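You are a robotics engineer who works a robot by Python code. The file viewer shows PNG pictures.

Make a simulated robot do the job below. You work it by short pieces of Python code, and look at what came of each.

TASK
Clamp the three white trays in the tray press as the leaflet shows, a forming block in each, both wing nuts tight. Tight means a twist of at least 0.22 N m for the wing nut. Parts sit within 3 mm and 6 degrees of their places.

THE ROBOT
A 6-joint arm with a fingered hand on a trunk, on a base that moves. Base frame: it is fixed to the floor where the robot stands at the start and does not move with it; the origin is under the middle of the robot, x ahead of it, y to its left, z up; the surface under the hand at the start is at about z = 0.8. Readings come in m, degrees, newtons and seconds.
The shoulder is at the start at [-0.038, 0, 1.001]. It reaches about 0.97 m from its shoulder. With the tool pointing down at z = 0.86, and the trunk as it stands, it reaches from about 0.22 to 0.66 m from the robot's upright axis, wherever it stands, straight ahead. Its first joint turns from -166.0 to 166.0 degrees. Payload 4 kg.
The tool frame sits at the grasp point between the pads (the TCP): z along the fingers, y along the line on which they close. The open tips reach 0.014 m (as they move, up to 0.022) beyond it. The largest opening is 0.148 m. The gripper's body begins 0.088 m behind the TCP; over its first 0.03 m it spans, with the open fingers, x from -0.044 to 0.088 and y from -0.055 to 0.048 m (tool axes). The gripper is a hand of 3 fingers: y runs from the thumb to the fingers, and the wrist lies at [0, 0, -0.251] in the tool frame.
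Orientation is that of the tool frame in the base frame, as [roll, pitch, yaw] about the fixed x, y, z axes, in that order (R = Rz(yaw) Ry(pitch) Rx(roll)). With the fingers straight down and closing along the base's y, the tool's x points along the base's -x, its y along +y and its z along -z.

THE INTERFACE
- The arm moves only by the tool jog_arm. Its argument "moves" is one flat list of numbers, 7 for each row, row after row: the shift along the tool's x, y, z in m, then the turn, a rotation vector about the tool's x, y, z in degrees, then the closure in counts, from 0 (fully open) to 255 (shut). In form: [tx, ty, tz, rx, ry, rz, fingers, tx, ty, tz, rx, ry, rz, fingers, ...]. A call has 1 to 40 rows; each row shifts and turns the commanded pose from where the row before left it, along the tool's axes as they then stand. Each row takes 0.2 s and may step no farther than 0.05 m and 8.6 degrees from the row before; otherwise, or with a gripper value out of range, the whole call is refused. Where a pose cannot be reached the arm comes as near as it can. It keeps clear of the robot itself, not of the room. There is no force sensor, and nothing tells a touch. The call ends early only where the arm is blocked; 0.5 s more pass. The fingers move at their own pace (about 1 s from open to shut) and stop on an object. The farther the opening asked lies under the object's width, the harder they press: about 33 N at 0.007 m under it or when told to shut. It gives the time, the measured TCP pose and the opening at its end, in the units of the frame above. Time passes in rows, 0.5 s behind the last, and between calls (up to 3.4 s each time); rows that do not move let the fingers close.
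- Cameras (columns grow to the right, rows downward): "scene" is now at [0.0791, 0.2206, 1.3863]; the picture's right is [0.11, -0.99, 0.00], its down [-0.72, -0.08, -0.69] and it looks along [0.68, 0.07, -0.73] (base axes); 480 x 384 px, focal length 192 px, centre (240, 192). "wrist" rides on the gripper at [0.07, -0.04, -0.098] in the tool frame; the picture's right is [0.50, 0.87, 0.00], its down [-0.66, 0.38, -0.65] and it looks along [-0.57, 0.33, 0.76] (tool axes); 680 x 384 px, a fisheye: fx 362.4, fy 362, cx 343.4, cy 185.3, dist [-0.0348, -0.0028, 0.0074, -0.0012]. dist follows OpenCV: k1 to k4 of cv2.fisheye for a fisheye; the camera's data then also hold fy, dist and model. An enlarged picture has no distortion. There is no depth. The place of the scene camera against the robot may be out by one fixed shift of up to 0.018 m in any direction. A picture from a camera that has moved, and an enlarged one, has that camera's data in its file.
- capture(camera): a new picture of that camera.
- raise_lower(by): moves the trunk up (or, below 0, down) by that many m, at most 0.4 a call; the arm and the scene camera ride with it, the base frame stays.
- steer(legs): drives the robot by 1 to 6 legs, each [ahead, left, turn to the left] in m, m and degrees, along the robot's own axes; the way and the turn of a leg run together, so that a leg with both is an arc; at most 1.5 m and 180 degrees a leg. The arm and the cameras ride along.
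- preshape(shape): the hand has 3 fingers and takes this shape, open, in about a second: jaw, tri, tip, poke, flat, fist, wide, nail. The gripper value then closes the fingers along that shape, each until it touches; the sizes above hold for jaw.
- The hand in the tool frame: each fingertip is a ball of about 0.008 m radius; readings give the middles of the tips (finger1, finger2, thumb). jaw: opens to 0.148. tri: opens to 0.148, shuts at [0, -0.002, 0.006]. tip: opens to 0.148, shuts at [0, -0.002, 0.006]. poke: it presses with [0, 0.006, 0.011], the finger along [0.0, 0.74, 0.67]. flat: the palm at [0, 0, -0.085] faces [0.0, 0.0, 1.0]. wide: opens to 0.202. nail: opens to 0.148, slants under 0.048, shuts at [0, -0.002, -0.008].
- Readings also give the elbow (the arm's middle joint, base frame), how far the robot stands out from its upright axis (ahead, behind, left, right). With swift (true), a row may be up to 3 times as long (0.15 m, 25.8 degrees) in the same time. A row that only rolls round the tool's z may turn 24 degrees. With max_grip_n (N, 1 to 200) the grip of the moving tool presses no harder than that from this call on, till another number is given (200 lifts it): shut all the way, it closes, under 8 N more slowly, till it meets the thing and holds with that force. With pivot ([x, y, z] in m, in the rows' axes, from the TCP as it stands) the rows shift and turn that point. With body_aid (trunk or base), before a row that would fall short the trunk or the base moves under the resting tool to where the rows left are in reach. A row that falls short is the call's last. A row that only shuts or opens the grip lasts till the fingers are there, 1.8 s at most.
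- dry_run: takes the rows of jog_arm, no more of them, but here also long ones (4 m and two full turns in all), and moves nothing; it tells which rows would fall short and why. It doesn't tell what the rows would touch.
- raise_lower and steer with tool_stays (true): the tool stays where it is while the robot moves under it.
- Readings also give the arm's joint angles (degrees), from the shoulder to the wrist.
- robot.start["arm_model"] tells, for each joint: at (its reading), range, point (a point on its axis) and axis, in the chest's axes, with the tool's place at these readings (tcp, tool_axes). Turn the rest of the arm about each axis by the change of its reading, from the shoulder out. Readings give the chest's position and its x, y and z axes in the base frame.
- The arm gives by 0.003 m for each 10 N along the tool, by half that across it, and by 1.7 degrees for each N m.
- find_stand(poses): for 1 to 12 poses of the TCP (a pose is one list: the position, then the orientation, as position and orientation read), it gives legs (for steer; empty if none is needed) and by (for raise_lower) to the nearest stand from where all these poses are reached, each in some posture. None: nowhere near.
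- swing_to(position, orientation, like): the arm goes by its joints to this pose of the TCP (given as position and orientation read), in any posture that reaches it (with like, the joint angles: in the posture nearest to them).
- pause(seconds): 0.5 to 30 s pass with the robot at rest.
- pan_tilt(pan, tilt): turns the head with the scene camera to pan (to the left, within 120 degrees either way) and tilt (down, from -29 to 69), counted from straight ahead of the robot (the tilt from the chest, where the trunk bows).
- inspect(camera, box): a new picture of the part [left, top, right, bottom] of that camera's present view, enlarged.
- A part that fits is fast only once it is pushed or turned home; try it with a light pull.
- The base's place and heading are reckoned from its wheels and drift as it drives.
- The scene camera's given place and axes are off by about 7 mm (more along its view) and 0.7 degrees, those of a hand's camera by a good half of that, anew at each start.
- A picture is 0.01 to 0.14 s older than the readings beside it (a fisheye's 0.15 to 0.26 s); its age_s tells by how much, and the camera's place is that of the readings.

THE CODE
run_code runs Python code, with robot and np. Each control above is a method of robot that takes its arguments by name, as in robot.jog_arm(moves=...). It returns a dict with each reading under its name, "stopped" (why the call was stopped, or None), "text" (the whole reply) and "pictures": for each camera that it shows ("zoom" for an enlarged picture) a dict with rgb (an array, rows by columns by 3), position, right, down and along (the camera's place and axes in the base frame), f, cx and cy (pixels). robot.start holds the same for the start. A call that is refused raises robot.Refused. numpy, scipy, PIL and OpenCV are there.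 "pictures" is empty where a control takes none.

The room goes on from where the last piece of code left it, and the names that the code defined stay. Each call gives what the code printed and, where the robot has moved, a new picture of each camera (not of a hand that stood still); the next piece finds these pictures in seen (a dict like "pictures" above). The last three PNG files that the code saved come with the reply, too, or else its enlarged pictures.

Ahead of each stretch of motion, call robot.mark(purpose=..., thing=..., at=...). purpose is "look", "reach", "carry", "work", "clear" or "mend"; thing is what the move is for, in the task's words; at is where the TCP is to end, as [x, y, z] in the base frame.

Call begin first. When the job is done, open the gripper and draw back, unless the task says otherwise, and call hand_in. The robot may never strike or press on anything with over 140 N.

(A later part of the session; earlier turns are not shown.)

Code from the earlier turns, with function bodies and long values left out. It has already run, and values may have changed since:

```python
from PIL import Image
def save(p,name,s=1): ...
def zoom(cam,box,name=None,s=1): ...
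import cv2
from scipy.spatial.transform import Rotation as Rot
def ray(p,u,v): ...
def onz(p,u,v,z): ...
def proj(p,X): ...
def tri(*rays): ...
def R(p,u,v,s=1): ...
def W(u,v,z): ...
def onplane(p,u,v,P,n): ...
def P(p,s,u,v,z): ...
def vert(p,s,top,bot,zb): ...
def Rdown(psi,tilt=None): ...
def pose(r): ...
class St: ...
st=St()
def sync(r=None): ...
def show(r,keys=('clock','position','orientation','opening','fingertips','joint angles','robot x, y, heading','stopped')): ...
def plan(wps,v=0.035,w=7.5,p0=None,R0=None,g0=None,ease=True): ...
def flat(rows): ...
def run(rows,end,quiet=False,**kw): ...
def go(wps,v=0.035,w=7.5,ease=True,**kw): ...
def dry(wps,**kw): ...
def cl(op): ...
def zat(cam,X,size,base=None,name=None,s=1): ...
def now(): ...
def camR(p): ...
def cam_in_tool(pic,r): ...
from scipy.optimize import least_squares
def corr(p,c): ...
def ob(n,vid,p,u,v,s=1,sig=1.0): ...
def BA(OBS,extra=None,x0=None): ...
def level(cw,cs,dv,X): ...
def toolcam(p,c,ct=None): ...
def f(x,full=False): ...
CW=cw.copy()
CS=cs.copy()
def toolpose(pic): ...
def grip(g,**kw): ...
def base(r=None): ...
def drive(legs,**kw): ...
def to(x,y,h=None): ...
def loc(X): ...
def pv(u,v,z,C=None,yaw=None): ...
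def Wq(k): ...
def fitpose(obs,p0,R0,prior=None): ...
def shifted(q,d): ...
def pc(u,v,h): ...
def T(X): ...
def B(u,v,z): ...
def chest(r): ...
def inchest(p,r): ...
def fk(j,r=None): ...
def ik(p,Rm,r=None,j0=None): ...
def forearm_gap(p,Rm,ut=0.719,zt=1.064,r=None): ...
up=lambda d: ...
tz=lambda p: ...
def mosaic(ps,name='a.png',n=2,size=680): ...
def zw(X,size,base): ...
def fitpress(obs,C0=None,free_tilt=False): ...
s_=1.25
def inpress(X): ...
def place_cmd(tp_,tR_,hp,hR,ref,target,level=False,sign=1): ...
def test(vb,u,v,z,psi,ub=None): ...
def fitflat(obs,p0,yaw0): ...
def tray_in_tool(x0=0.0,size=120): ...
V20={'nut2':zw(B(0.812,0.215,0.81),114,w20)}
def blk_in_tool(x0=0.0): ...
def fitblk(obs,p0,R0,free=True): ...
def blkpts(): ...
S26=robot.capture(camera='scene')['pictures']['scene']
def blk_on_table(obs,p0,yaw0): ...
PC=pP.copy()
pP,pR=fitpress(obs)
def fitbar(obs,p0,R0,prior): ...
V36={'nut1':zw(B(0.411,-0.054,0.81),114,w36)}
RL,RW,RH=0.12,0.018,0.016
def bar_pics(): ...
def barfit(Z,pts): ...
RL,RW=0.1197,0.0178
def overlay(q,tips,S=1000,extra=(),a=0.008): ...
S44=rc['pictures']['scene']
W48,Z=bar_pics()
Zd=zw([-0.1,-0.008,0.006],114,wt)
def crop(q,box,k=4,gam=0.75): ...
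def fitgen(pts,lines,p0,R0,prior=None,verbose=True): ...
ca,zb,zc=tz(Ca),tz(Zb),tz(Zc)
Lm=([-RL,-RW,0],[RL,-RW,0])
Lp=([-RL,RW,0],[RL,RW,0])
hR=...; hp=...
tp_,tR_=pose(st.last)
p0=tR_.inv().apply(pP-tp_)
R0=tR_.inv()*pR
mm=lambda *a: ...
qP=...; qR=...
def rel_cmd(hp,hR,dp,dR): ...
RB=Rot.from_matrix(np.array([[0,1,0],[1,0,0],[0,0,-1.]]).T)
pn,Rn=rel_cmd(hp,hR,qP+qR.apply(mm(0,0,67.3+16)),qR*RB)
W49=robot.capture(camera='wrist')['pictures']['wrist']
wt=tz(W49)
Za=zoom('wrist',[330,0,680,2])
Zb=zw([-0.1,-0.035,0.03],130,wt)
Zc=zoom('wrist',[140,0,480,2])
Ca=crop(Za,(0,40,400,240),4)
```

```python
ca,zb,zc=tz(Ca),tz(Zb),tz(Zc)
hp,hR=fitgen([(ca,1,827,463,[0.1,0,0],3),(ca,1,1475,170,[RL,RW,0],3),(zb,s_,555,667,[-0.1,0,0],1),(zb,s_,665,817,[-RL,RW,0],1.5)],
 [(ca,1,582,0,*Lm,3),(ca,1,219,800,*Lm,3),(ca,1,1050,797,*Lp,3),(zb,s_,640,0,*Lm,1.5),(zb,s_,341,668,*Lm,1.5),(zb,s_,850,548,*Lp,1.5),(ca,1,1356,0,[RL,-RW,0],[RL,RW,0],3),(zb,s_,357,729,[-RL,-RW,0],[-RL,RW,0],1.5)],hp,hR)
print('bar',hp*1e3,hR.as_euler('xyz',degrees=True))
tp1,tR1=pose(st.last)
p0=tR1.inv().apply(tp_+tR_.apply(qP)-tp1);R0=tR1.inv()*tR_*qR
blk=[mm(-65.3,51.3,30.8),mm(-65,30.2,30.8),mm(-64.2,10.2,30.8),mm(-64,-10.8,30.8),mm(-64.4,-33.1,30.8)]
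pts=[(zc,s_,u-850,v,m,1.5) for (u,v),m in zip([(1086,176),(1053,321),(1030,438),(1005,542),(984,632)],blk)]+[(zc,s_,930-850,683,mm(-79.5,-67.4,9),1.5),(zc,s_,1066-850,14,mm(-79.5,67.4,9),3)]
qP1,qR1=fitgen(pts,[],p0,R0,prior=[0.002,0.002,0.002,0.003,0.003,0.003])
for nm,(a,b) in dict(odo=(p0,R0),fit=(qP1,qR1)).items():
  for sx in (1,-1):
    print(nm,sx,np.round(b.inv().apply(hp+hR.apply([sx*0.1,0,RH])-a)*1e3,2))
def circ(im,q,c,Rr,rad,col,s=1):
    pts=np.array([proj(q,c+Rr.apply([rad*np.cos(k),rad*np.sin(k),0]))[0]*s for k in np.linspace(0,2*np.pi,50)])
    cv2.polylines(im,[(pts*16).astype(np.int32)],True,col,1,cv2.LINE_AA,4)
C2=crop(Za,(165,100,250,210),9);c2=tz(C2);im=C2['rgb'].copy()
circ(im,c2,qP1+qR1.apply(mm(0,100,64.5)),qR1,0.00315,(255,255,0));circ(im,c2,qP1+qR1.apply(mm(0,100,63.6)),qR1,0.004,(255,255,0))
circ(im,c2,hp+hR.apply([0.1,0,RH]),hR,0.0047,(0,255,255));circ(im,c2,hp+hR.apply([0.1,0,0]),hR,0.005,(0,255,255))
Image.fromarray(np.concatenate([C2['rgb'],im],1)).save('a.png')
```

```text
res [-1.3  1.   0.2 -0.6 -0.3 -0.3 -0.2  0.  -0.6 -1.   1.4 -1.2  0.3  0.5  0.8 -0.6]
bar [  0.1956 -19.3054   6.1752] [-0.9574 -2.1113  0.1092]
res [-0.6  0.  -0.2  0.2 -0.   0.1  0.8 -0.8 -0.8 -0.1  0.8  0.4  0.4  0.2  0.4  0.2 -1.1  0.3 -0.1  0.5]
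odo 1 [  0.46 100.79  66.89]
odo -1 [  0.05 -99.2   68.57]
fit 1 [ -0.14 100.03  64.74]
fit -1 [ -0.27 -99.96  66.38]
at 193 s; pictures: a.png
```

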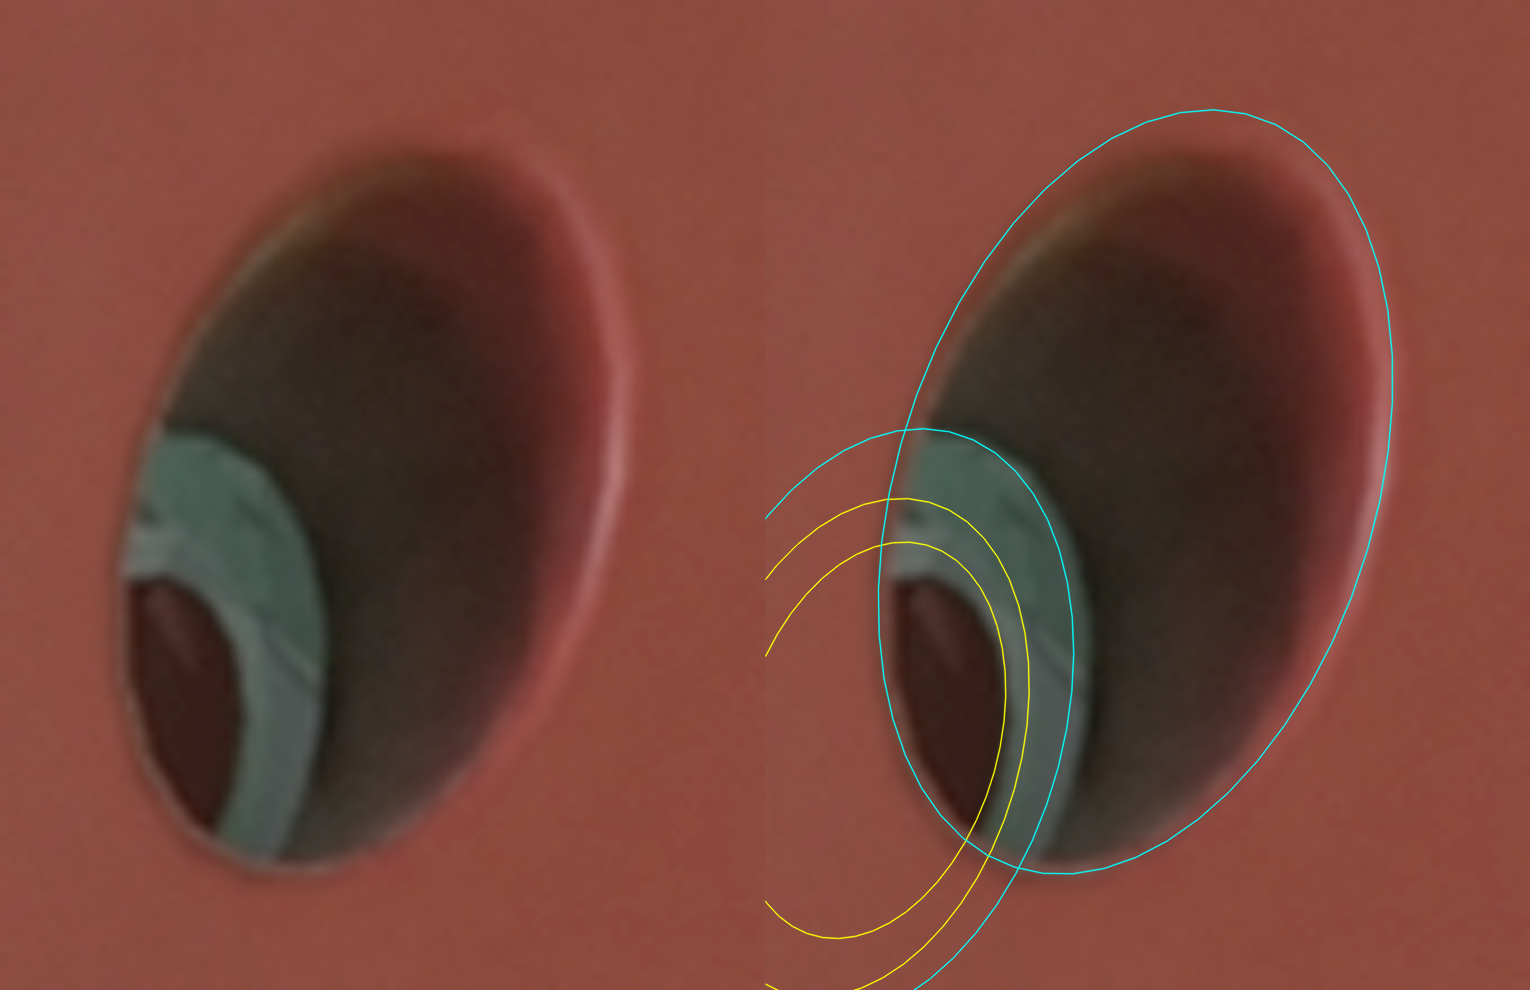

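```python
pn=st.p+pR.apply([0,-0.0003,-0.010])
robot.mark(purpose='carry',thing='red bar',at=[float(x) for x in pn-up(0.025)])
r=go([(pn,None,255,0.002)])
Za=zoom('wrist',[330,0,680,2]);Zb=zw([-0.1,-0.035,0.03],130,wt);Zc=zoom('wrist',[140,0,480,2])
Ca=crop(Za,(0,40,400,240),4);Image.fromarray(Ca['rgb']).save('a.png')
mosaic([Zb,Zc],'b.png',size=850)
```

```text
{'clock': 194.9, 'position': [0.5138, 0.7239, 0.8812], 'orientation': [-178.7, -1.9, 81.9], 'opening': 0.0357, 'fingertips': [[0.005, 0.0034, 0.0047], [-0.0062, 0.0045, 0.004], [0.0004, -0.0431, 0.0061]], 'joint angles': [-54.4, 58.8, 0.0, 67.4, -1.5, 50.4, 63.8], 'robot x, y, heading': [0.1562, 0.1912, 0.5], 'stopped': None}
  err mm [-0.5 -1.1 -0.1] deg [-0.27  0.14  0.05]
at 195 s; pictures: scene, wrist, a.png, b.png
```

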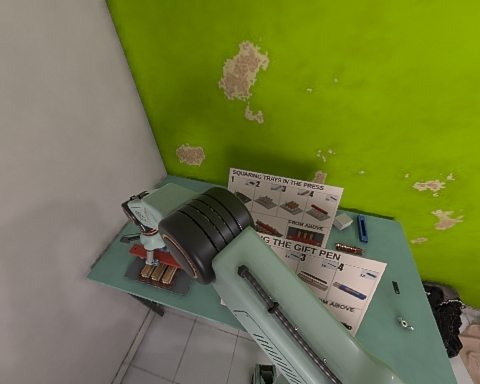

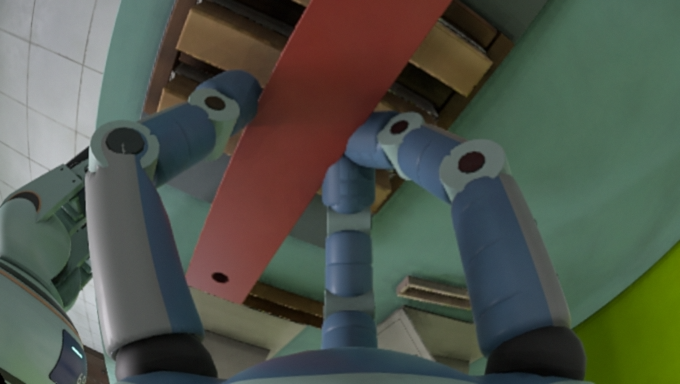

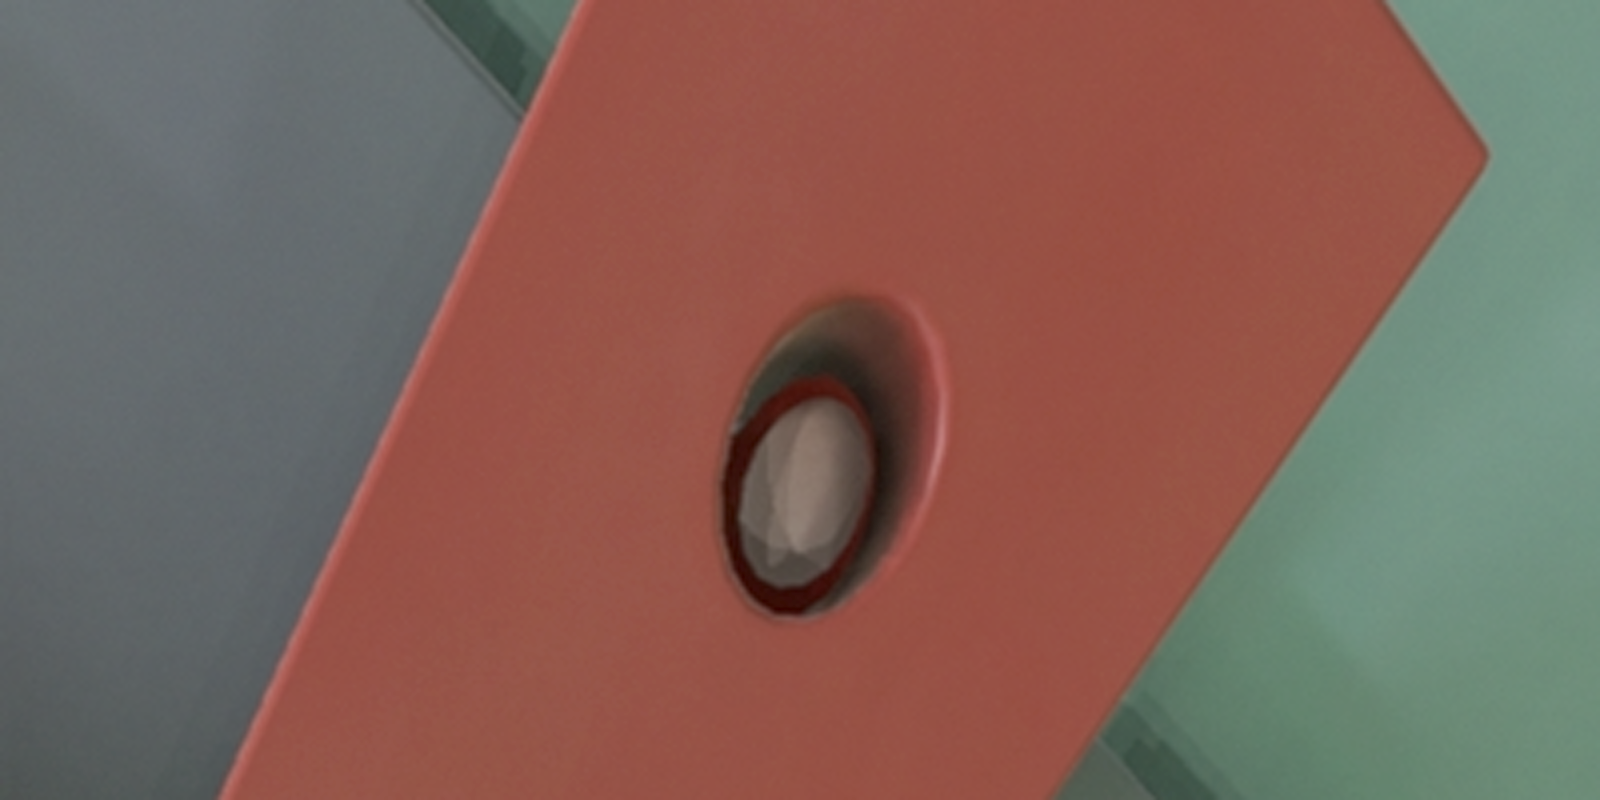

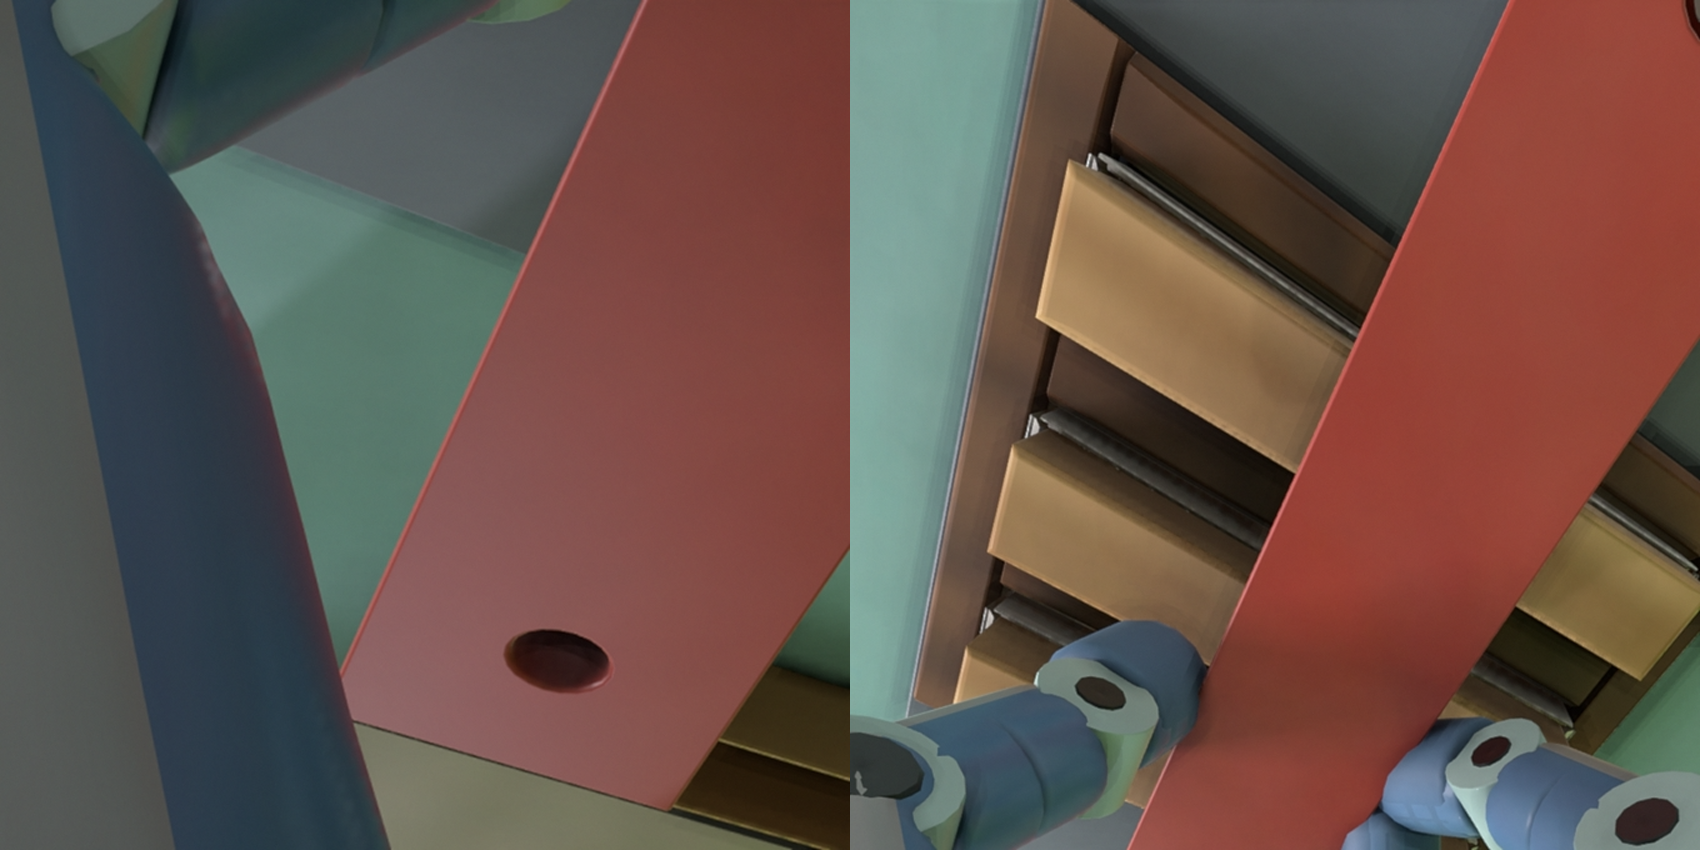

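```python
pn=st.p+pR.apply([0.0002,0,-0.0255])
robot.mark(purpose='carry',thing='red bar',at=[float(x) for x in pn])
r=go([(pn+up(0.004),None,255,0.005),(pn,None,255,0.002)])
Za=zoom('wrist',[330,0,680,2]);Zb=zw([-0.1,-0.025,0.01],130,wt);Zc=zoom('wrist',[140,0,480,2])
Ca=crop(Za,(0,20,400,220),4);Image.fromarray(Ca['rgb']).save('a.png')
mosaic([Zb,Zc],'b.png',size=850)
Sq=zat('scene',PC+up(0.03),84,corr(S26,CS),'c.png',3)
```

```text
{'clock': 196.6, 'position': [0.5124, 0.7254, 0.8586], 'orientation': [-178.6, -2.0, 82.0], 'opening': 0.0358, 'fingertips': [[0.005, 0.0034, 0.0047], [-0.0062, 0.0045, 0.004], [0.0004, -0.0431, 0.0061]], 'joint angles': [-54.2, 61.2, 0.0, 66.5, -1.3, 48.8, 63.5], 'robot x, y, heading': [0.1562, 0.1912, 0.5], 'stopped': None}
  err mm [-2.   0.4  2.8] deg [-0.15  0.23  0.15]
at 197 s; pictures: scene, wrist, a.png, b.png, c.png
```

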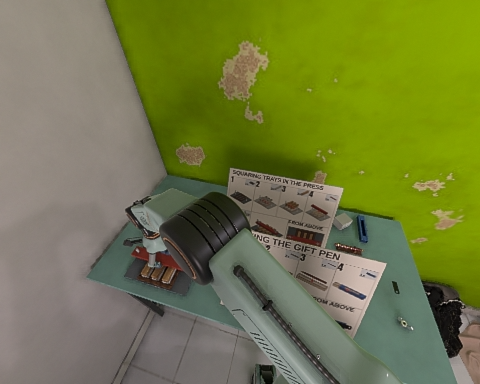

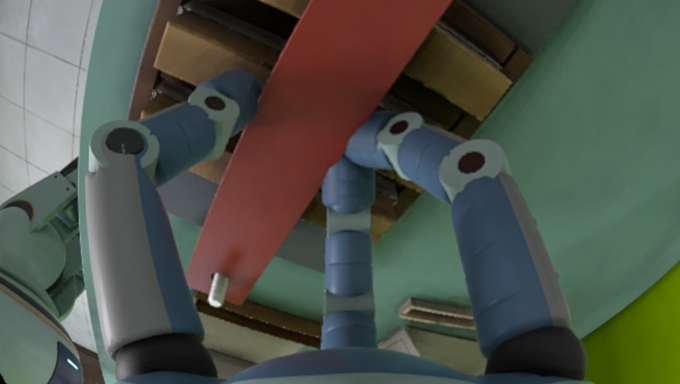

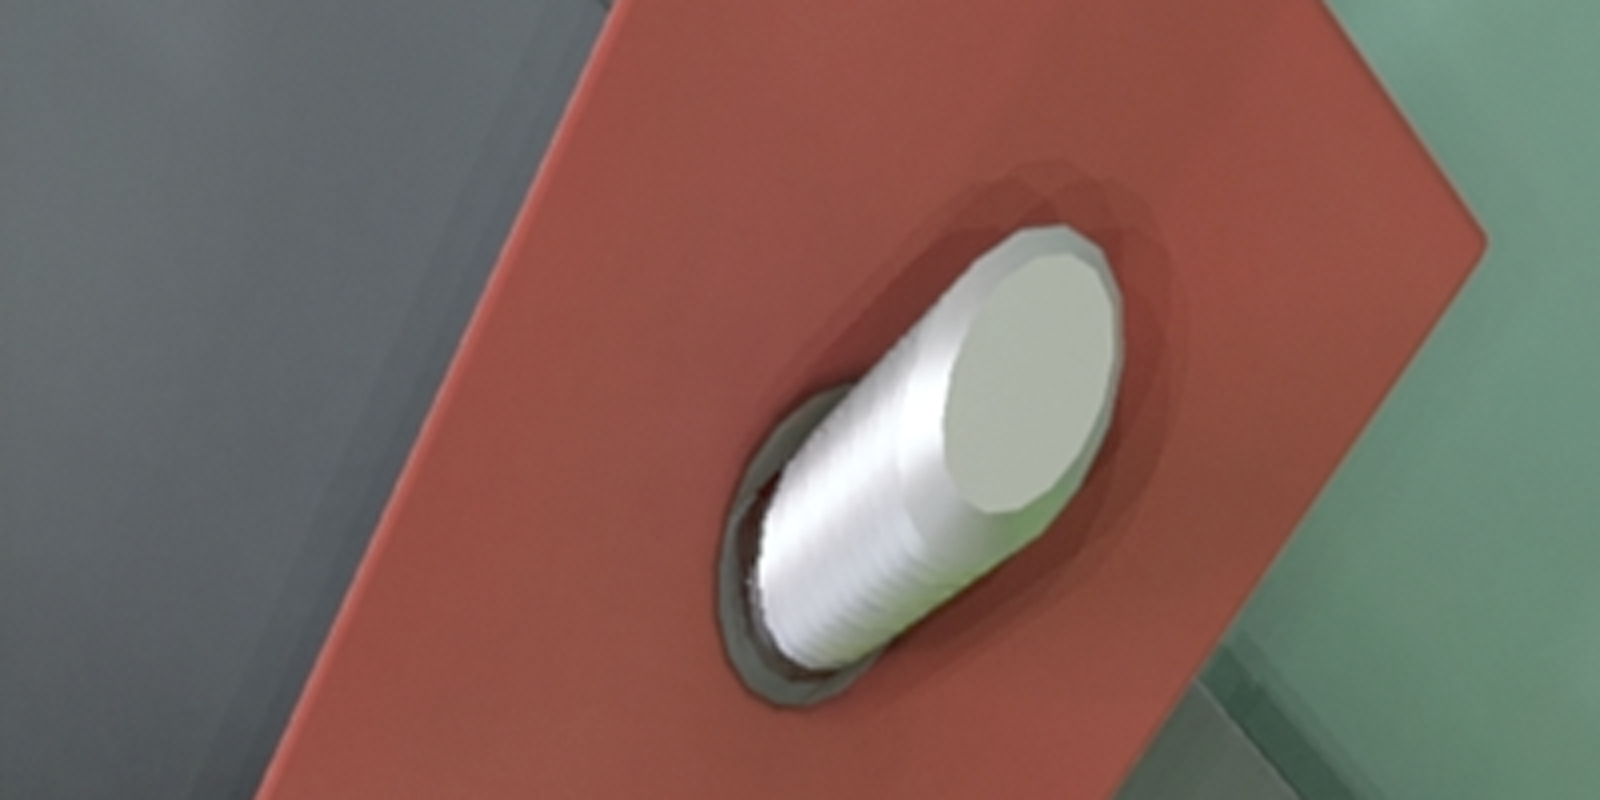

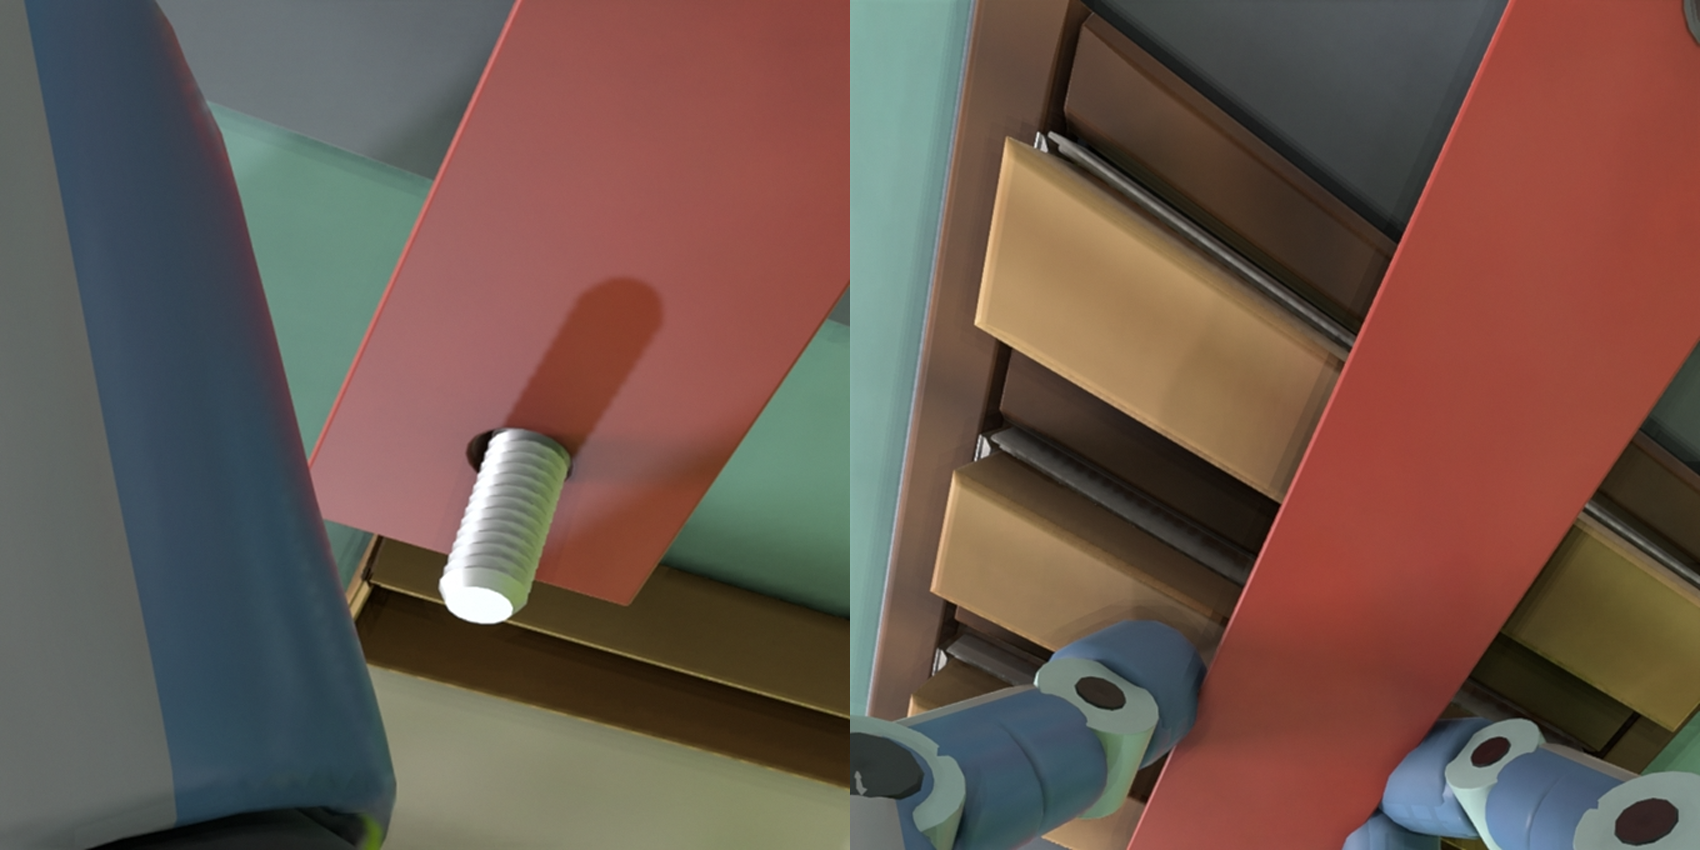

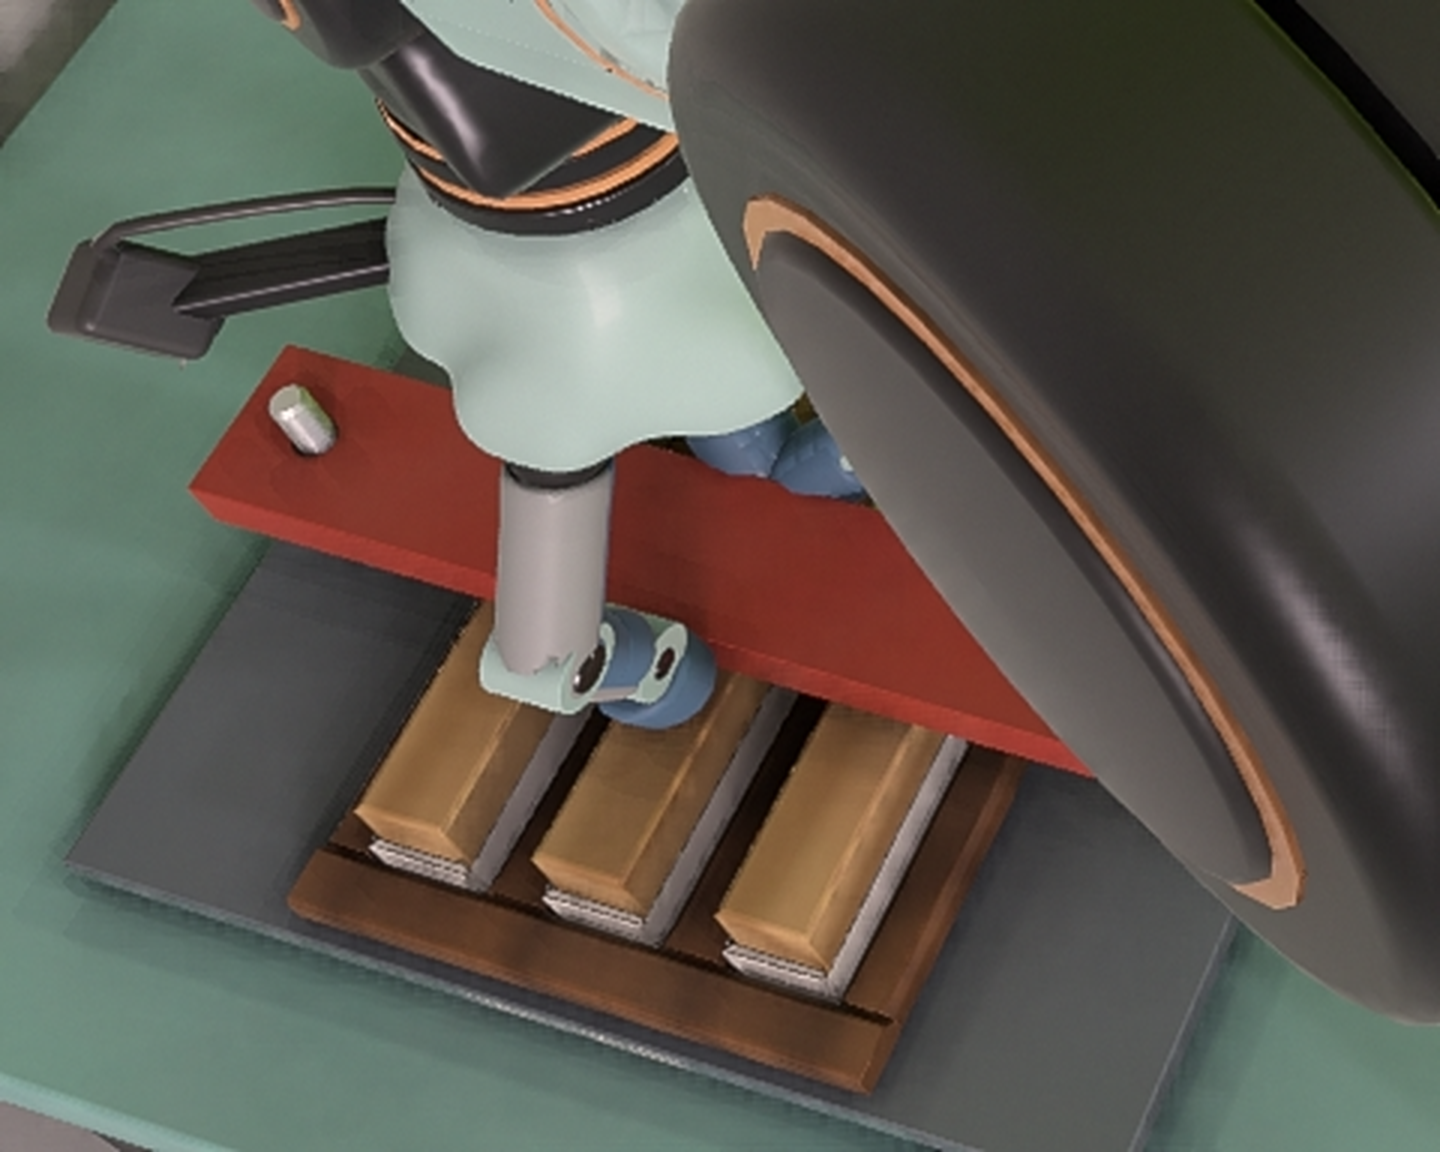

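```python
W50=robot.capture(camera='wrist')['pictures']['wrist'];wt=tz(W50)
q=tz(zw([0,-0.043,0.008],114,wt));c=crop(q,(0,0,680,680),1);im=cv2.resize(c['rgb'],(1020,1020),interpolation=cv2.INTER_CUBIC).copy()
for y in (-0.037,-0.043,-0.049):
  for z in range(-4,24,2):
    a=proj(q,[0,y,z*1e-3])[0]*1.5;cv2.circle(im,tuple(a.astype(int).tolist()),2,(255,255,0),-1)
    if y==-0.037: cv2.putText(im,str(z),(int(a[0])+6,int(a[1])+4),0,0.45,(255,255,0),1)
Image.fromarray(im).save('a.png')
ca,zb=tz(Ca),tz(Zb)
hp,hR=fitgen([(ca,1,1488,242,[RL,RW,0],3),(zb,s_,521,458,[-0.1,0,0],2),(zb,s_,627,606,[-RL,RW,0],1.5)],
 [(ca,1,614,0,*Lm,3),(ca,1,255,800,*Lm,3),(ca,1,1112,797,*Lp,3),(zb,s_,514,0,*Lm,1.5),(zb,s_,309,463,*Lm,1.5),(zb,s_,850,286,*Lp,1.5),(ca,1,1324,0,[RL,-RW,0],[RL,RW,0],3),(zb,s_,324,519,[-RL,-RW,0],[-RL,RW,0],1.5)],hp,hR)
print('bar',hp*1e3,hR.as_euler('xyz',degrees=True))
o,d=ray(zb,480/s_,604/s_);o=hR.inv().apply(o-hp);d=hR.inv().apply(d);print('right stud top',(o+d*(-0.1-o[0])/d[0])*1e3)
o,d=ray(ca,1031,384);o=hR.inv().apply(o-hp);d=hR.inv().apply(d);print('left stud top',(o+d*(0.1-o[0])/d[0])*1e3)
nz=[zat('scene',B(0.411,-0.054,0.81),40,corr(S44,CS))]
mosaic([V36['nut1'],V20['nut2'],nz[0]],'b.png',n=3,size=640)
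```

```text
res [ 1.  -0.1 -0.8  0.7 -0.1 -0.2 -0.2  0.1  1.  -1.7 -0.1  1.3 -0.5  0.1]
bar [ -0.3721 -19.3692   5.5491] [-1.2618 -1.561   0.0165]
right stud top [-100.        0.8492  -15.4207]
left stud top [100.       0.3675 -18.6843]
at 197 s; pictures: a.png, b.png
```

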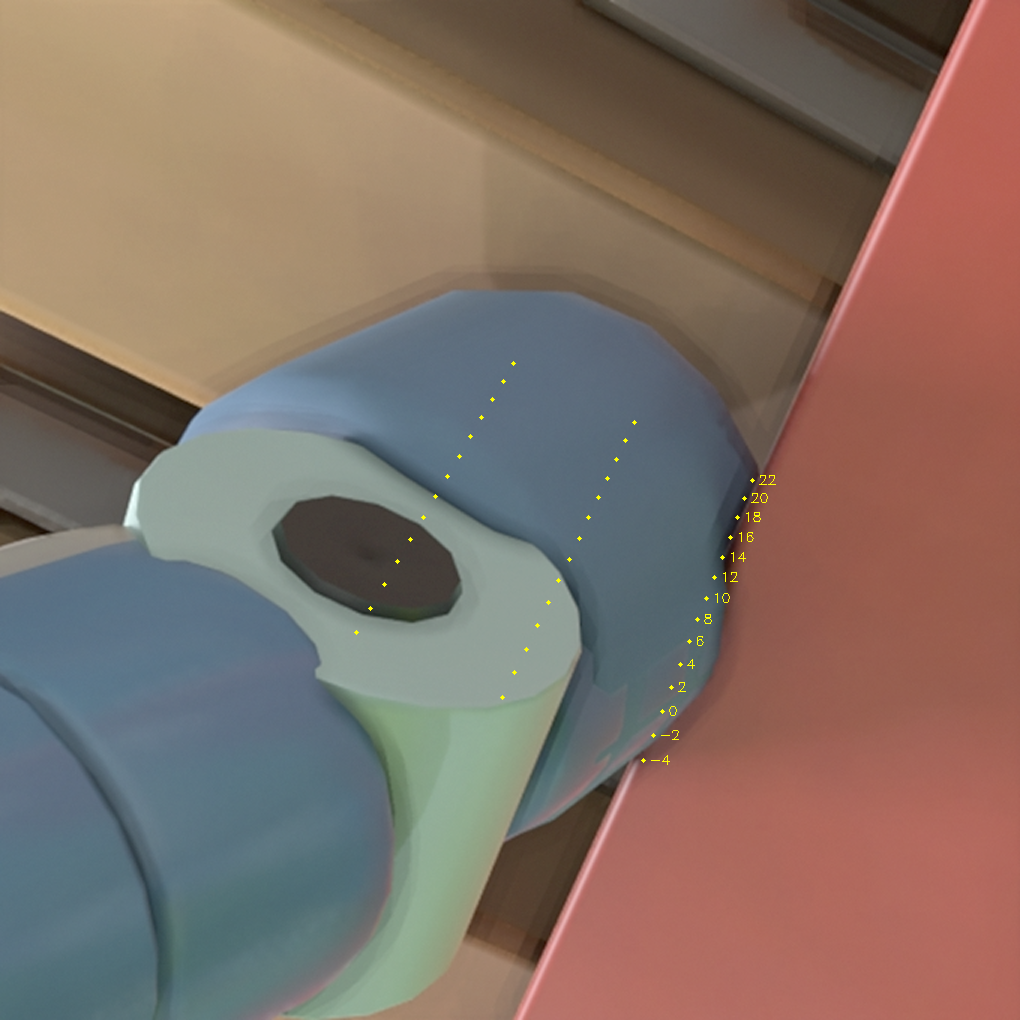

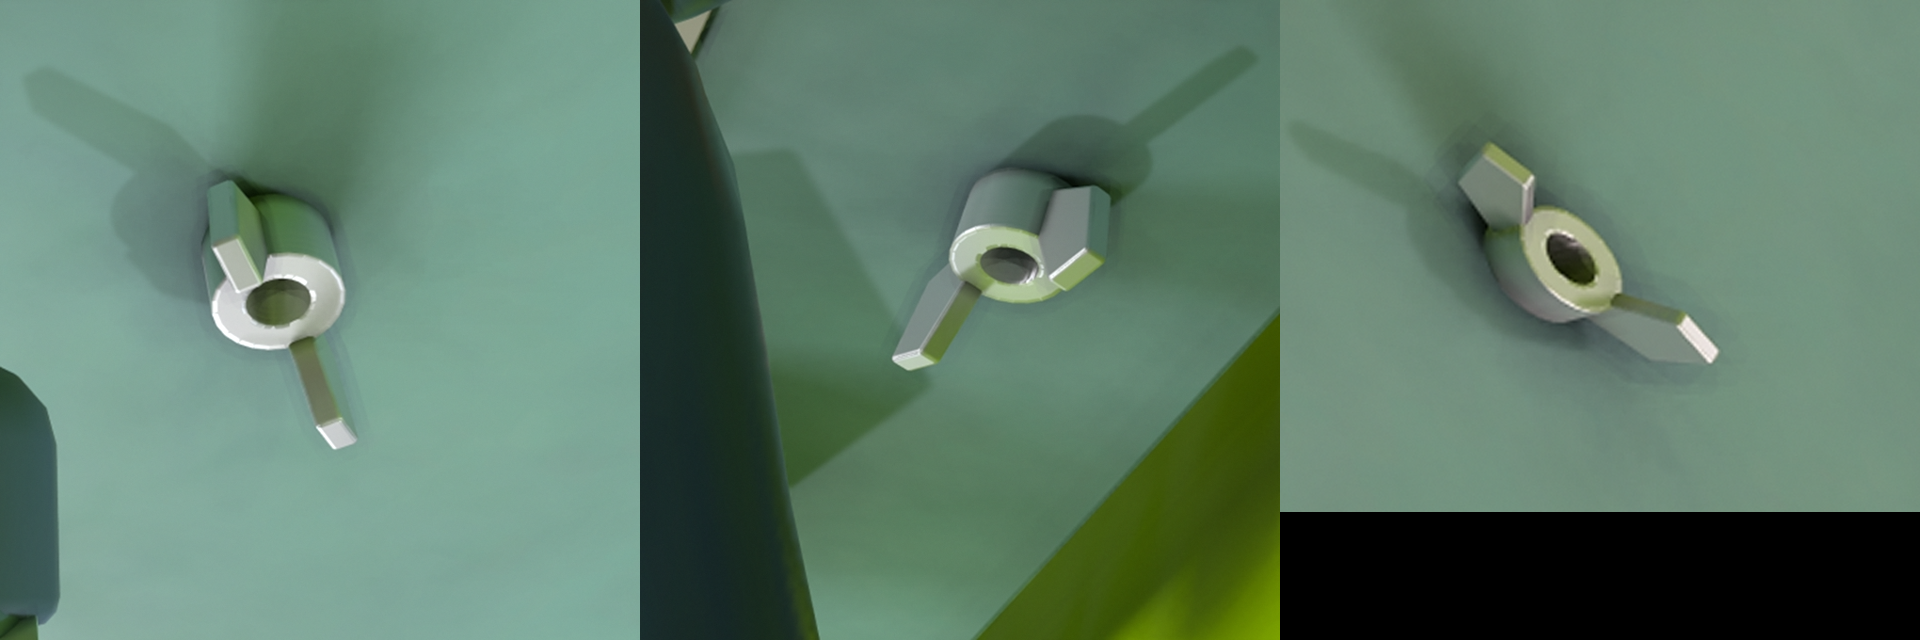

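```python
q=corr(nz[0],CS);s=640/q['rgb'].shape[1]
a=P(q,s,1510-1280,163,0.817);b=P(q,s,1697-1280,339,0.817);c=P(q,s,1571-1280,260,0.806)
print(a,b,c,T(c),(a+b)/2,np.linalg.norm(a-b));th1=np.degrees(np.arctan2(*(a-b)[1::-1]));print(th1)
q=V36['nut1'];s=640/q['rgb'].shape[1]
a2=P(q,s,236,264,0.817);b2=P(q,s,336,433,0.817);c2=P(q,s,278,301,0.806);print(a2,b2,c2,np.degrees(np.arctan2(*(a2-b2)[1::-1])))
N1=c.copy()
R1=Rdown(th1+60)
ph=np.array([N1[0],N1[1],0.862])
g1=cl(0.056)
wps=[(st.p+up(0.05),None,cl(0.080),0.02),(B(0.45,0.70,1.075),Rdown(86),g1),(B(0.52,0.53,1.135),Rdown(90),g1),(B(0.50,0.12,1.135),Rdown(100),g1),(B(0.435,-0.02,1.10),R1,g1),(ph+up(0.12),R1,g1),(ph,R1,g1,0.035)]
dry(wps,v=0.045)
for p_,R_,*_ in wps[1:]: print(ik(np.array(p_),R_))
print(ik(ph-up(0.046),R1))
```

```text
[ 0.4137 -0.0967  0.817 ] [ 0.3872 -0.12    0.817 ] [ 0.4006 -0.1091  0.806 ] [ 0.4122 -0.0494  0.806 ] [ 0.4004 -0.1083  0.817 ] 0.03530280379508373
41.198267906987574
[ 0.4182 -0.0973  0.817 ] [ 0.3931 -0.121   0.817 ] [ 0.4045 -0.1099  0.806 ] 43.39407681833901
32 every row is in reach
fingertips at the last pose, as now bent (base frame): [[0.403, -0.104, 0.857], [0.405, -0.114, 0.858], [0.357, -0.118, 0.856]]
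(array([-47.9655,  35.5628,   0.    ,  77.1958,  -3.1911,  64.6903,  53.8194]), np.float64(4.1750988919651647e-08))
(array([-30.6246,  19.8058,   0.    ,  91.944 ,  -2.1927,  64.9394,  32.0496]), np.float64(6.291498242097276e-09))
(array([ 23.2662,   2.3863,   0.    , 116.0921,   1.7764,  57.9658, -33.6087]), np.float64(7.298961075326581e-08))
(array([ 46.5948,   5.8904,   0.    , 119.2961,   3.534 ,  52.1855, -59.3433]), np.float64(2.1793341829612124e-10))
(array([ 51.2502,  18.9462,   0.    , 125.9497,   5.5445,  32.7811, -66.4982]), np.float64(1.3815469321369952e-13))
(array([  50.3414,   36.2856,    0.    ,  126.2083, -168.7121,  -15.2969,  108.1789]), np.float64(4.972353883547741e-14))
(array([  49.9953,   43.5089,    0.    ,  124.48  , -162.6899,   -9.9436,  102.3572]), np.float64(2.0827198313901728e-10))
at 197 s; pictures: scene, wrist
```

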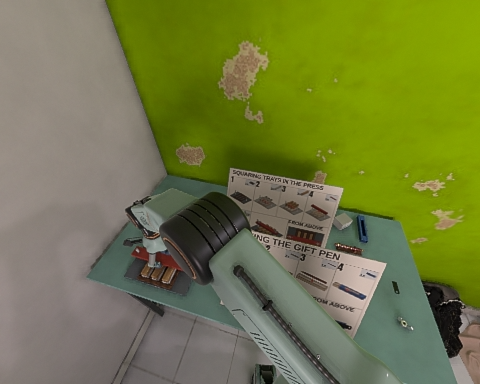

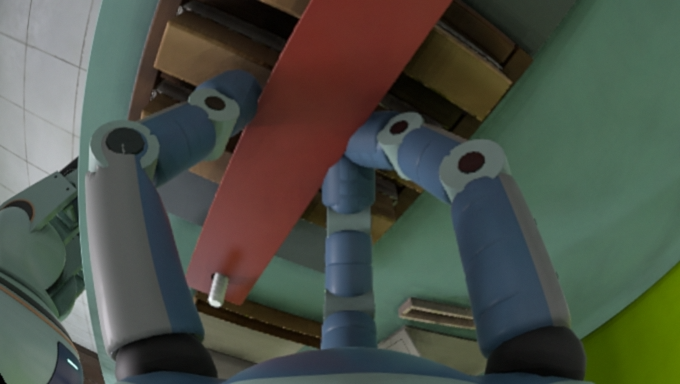

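```python
N1=np.array([0.4025,-0.1095,0.806]);R1=Rdown(42.3+60);ph=np.array([N1[0],N1[1],0.856])
robot.mark(purpose='clear',thing='red bar',at=[float(x) for x in st.p+up(0.05)])
g0=cl(0.080);st.g=g0
rows,end=plan([(st.p+up(0.0025),None,g0,0.0025)],ease=False)
rows2,end2=plan([(st.p+up(0.004),None,g0,0.0015)],p0=end[0],R0=end[1],g0=g0,ease=False)
rows3,end3=plan([(st.p+up(0.05),Rdown(82),g0,0.02)],p0=end2[0],R0=end2[1],g0=g0)
run(rows+rows2+rows3,end3)
Sq=zat('scene',PC+up(0.03),84,corr(S26,CS),'c.png',2)
wps=[(B(0.45,0.70,1.075),Rdown(86),g1),(B(0.52,0.53,1.135),Rdown(90),g1),(B(0.50,0.12,1.135),Rdown(100),g1),(B(0.435,-0.02,1.10),R1,g1),(ph+up(0.12),R1,g1),(ph,R1,g1,0.032)]
robot.mark(purpose='reach',thing='wing nut',at=[float(x) for x in ph])
r=go(wps,v=0.046)
W51=robot.capture(camera='wrist')['pictures']['wrist']
Zn=zw(N1,114,corr(W51,CW));mosaic([Zn],'a.png',n=1,size=1020)
```

```text
{'clock': 198.3, 'position': [0.5126, 0.7255, 0.9041], 'orientation': [179.9, -0.2, 82.0], 'opening': 0.0805, 'fingertips': [[0.0406, 0.0234, 0.006], [-0.0404, 0.0241, 0.006], [0.0006, -0.0476, 0.0059]], 'joint angles': [-55.4, 57.4, 0.0, 66.1, -4.0, 54.1, 66.2], 'robot x, y, heading': [0.1562, 0.1912, 0.5], 'stopped': None}
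  err mm [-1.8  0.5 -1.7] deg [ 0.18 -0.13 -0.  ] 
{'clock': 204.5, 'position': [0.4027, -0.1093, 0.8542], 'orientation': [-179.8, 0.0, 102.2], 'opening': 0.0548, 'fingertips': [[0.0304, 0.0186, 0.006], [-0.0302, 0.018, 0.0057], [0.0002, -0.0365, 0.006]], 'joint angles': [50.0, 37.6, 0.0, 125.8, 11.6, 14.5, -72.8], 'robot x, y, heading': [0.1562, 0.1912, 0.5], 'stopped': None}
  err mm [ 0.2  0.2 -1.8] deg [-0.04  0.2  -0.1 ]
at 204 s; pictures: scene, wrist, c.png, a.png
```

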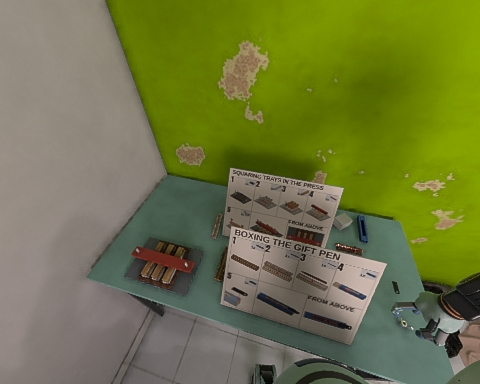

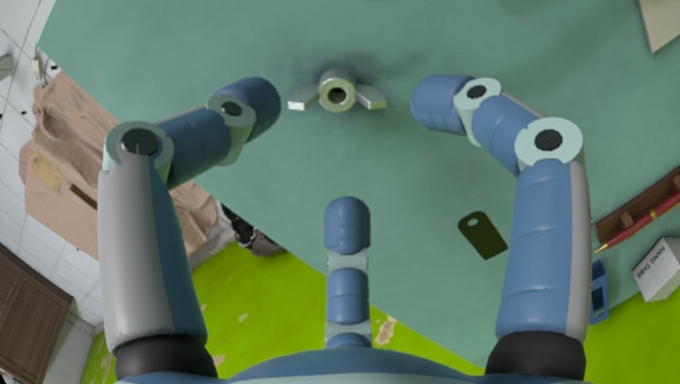

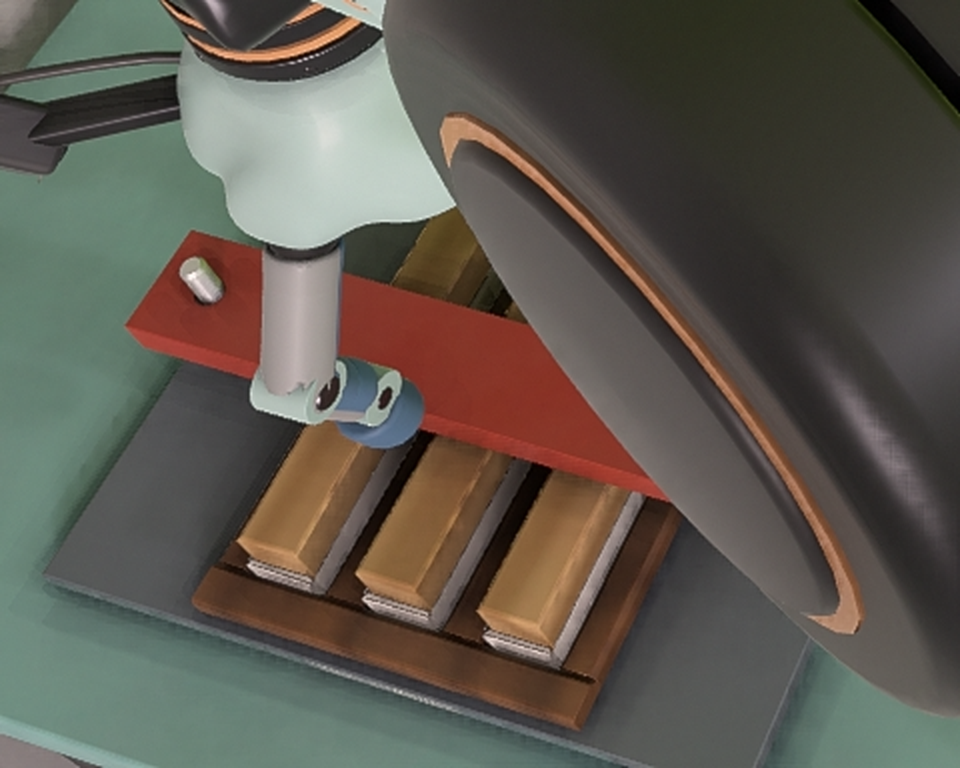

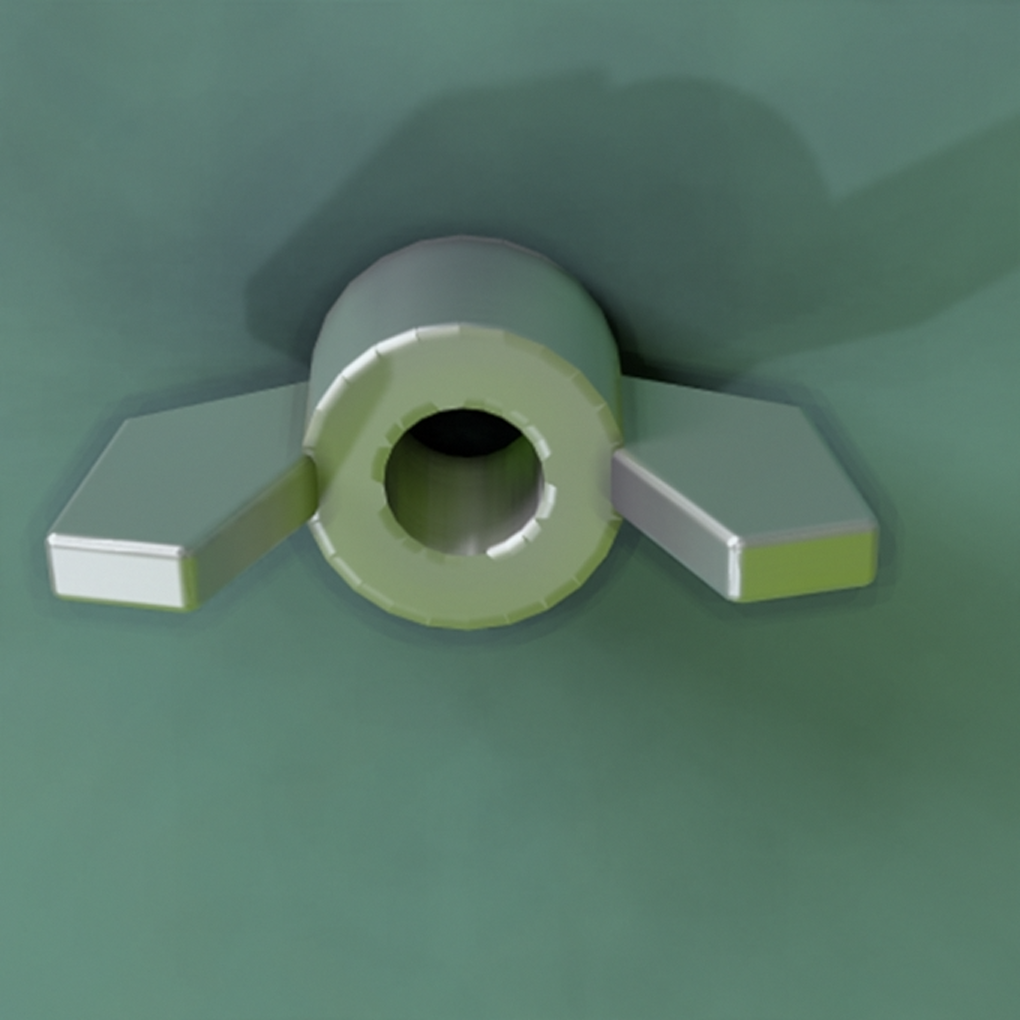

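```python
q=tz(Zn);tp_,tR_=pose(st.last)
Sn=zat('scene',N1,40,corr(S44,CS),'b.png',2)
for zt in (0.058,0.060,0.062):
    for h in (0.011,0.012,0.013):
        c=P(q,1.5,465,481,zt-h);l=P(q,1.5,303,482,zt-h);r_=P(q,1.5,628,480,zt-h);hl=P(q,1.5,386,482,zt-h);hr=P(q,1.5,544,482,zt-h)
        bb=P(q,1.5,465,236,zt);hb=P(q,1.5,466,458,zt)
        print(zt,h,np.round(c*1e3,1),'D',round(np.linalg.norm(l-r_)*1e3,2),'hole',round(np.linalg.norm(hl-hr)*1e3,2),'base r',round(np.linalg.norm((bb-c)[:2])*1e3,2),'hole bottom r',round(np.linalg.norm((hb-c)[:2])*1e3,2))
```

```text
0.058 0.011 [ 0.9 -5.  47. ] D 17.36 hole 8.44 base r 8.9 hole bottom r 4.09
0.058 0.012 [ 1.3 -5.2 46. ] D 17.24 hole 8.38 base r 8.4 hole bottom r 4.59
0.058 0.013 [ 1.8 -5.5 45. ] D 17.12 hole 8.32 base r 7.9 hole bottom r 5.09
0.06 0.011 [-0.  -4.5 49. ] D 17.59 hole 8.55 base r 9.08 hole bottom r 4.07
0.06 0.012 [ 0.4 -4.8 48. ] D 17.47 hole 8.5 base r 8.58 hole bottom r 4.57
0.06 0.013 [ 0.9 -5.  47. ] D 17.36 hole 8.44 base r 8.08 hole bottom r 5.07
0.062 0.011 [-0.9 -4.1 51. ] D 17.83 hole 8.67 base r 9.26 hole bottom r 4.05
0.062 0.012 [-0.5 -4.3 50. ] D 17.71 hole 8.61 base r 8.76 hole bottom r 4.55
0.062 0.013 [-0.  -4.5 49. ] D 17.59 hole 8.55 base r 8.26 hole bottom r 5.05
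at 204 s; pictures: b.png
```

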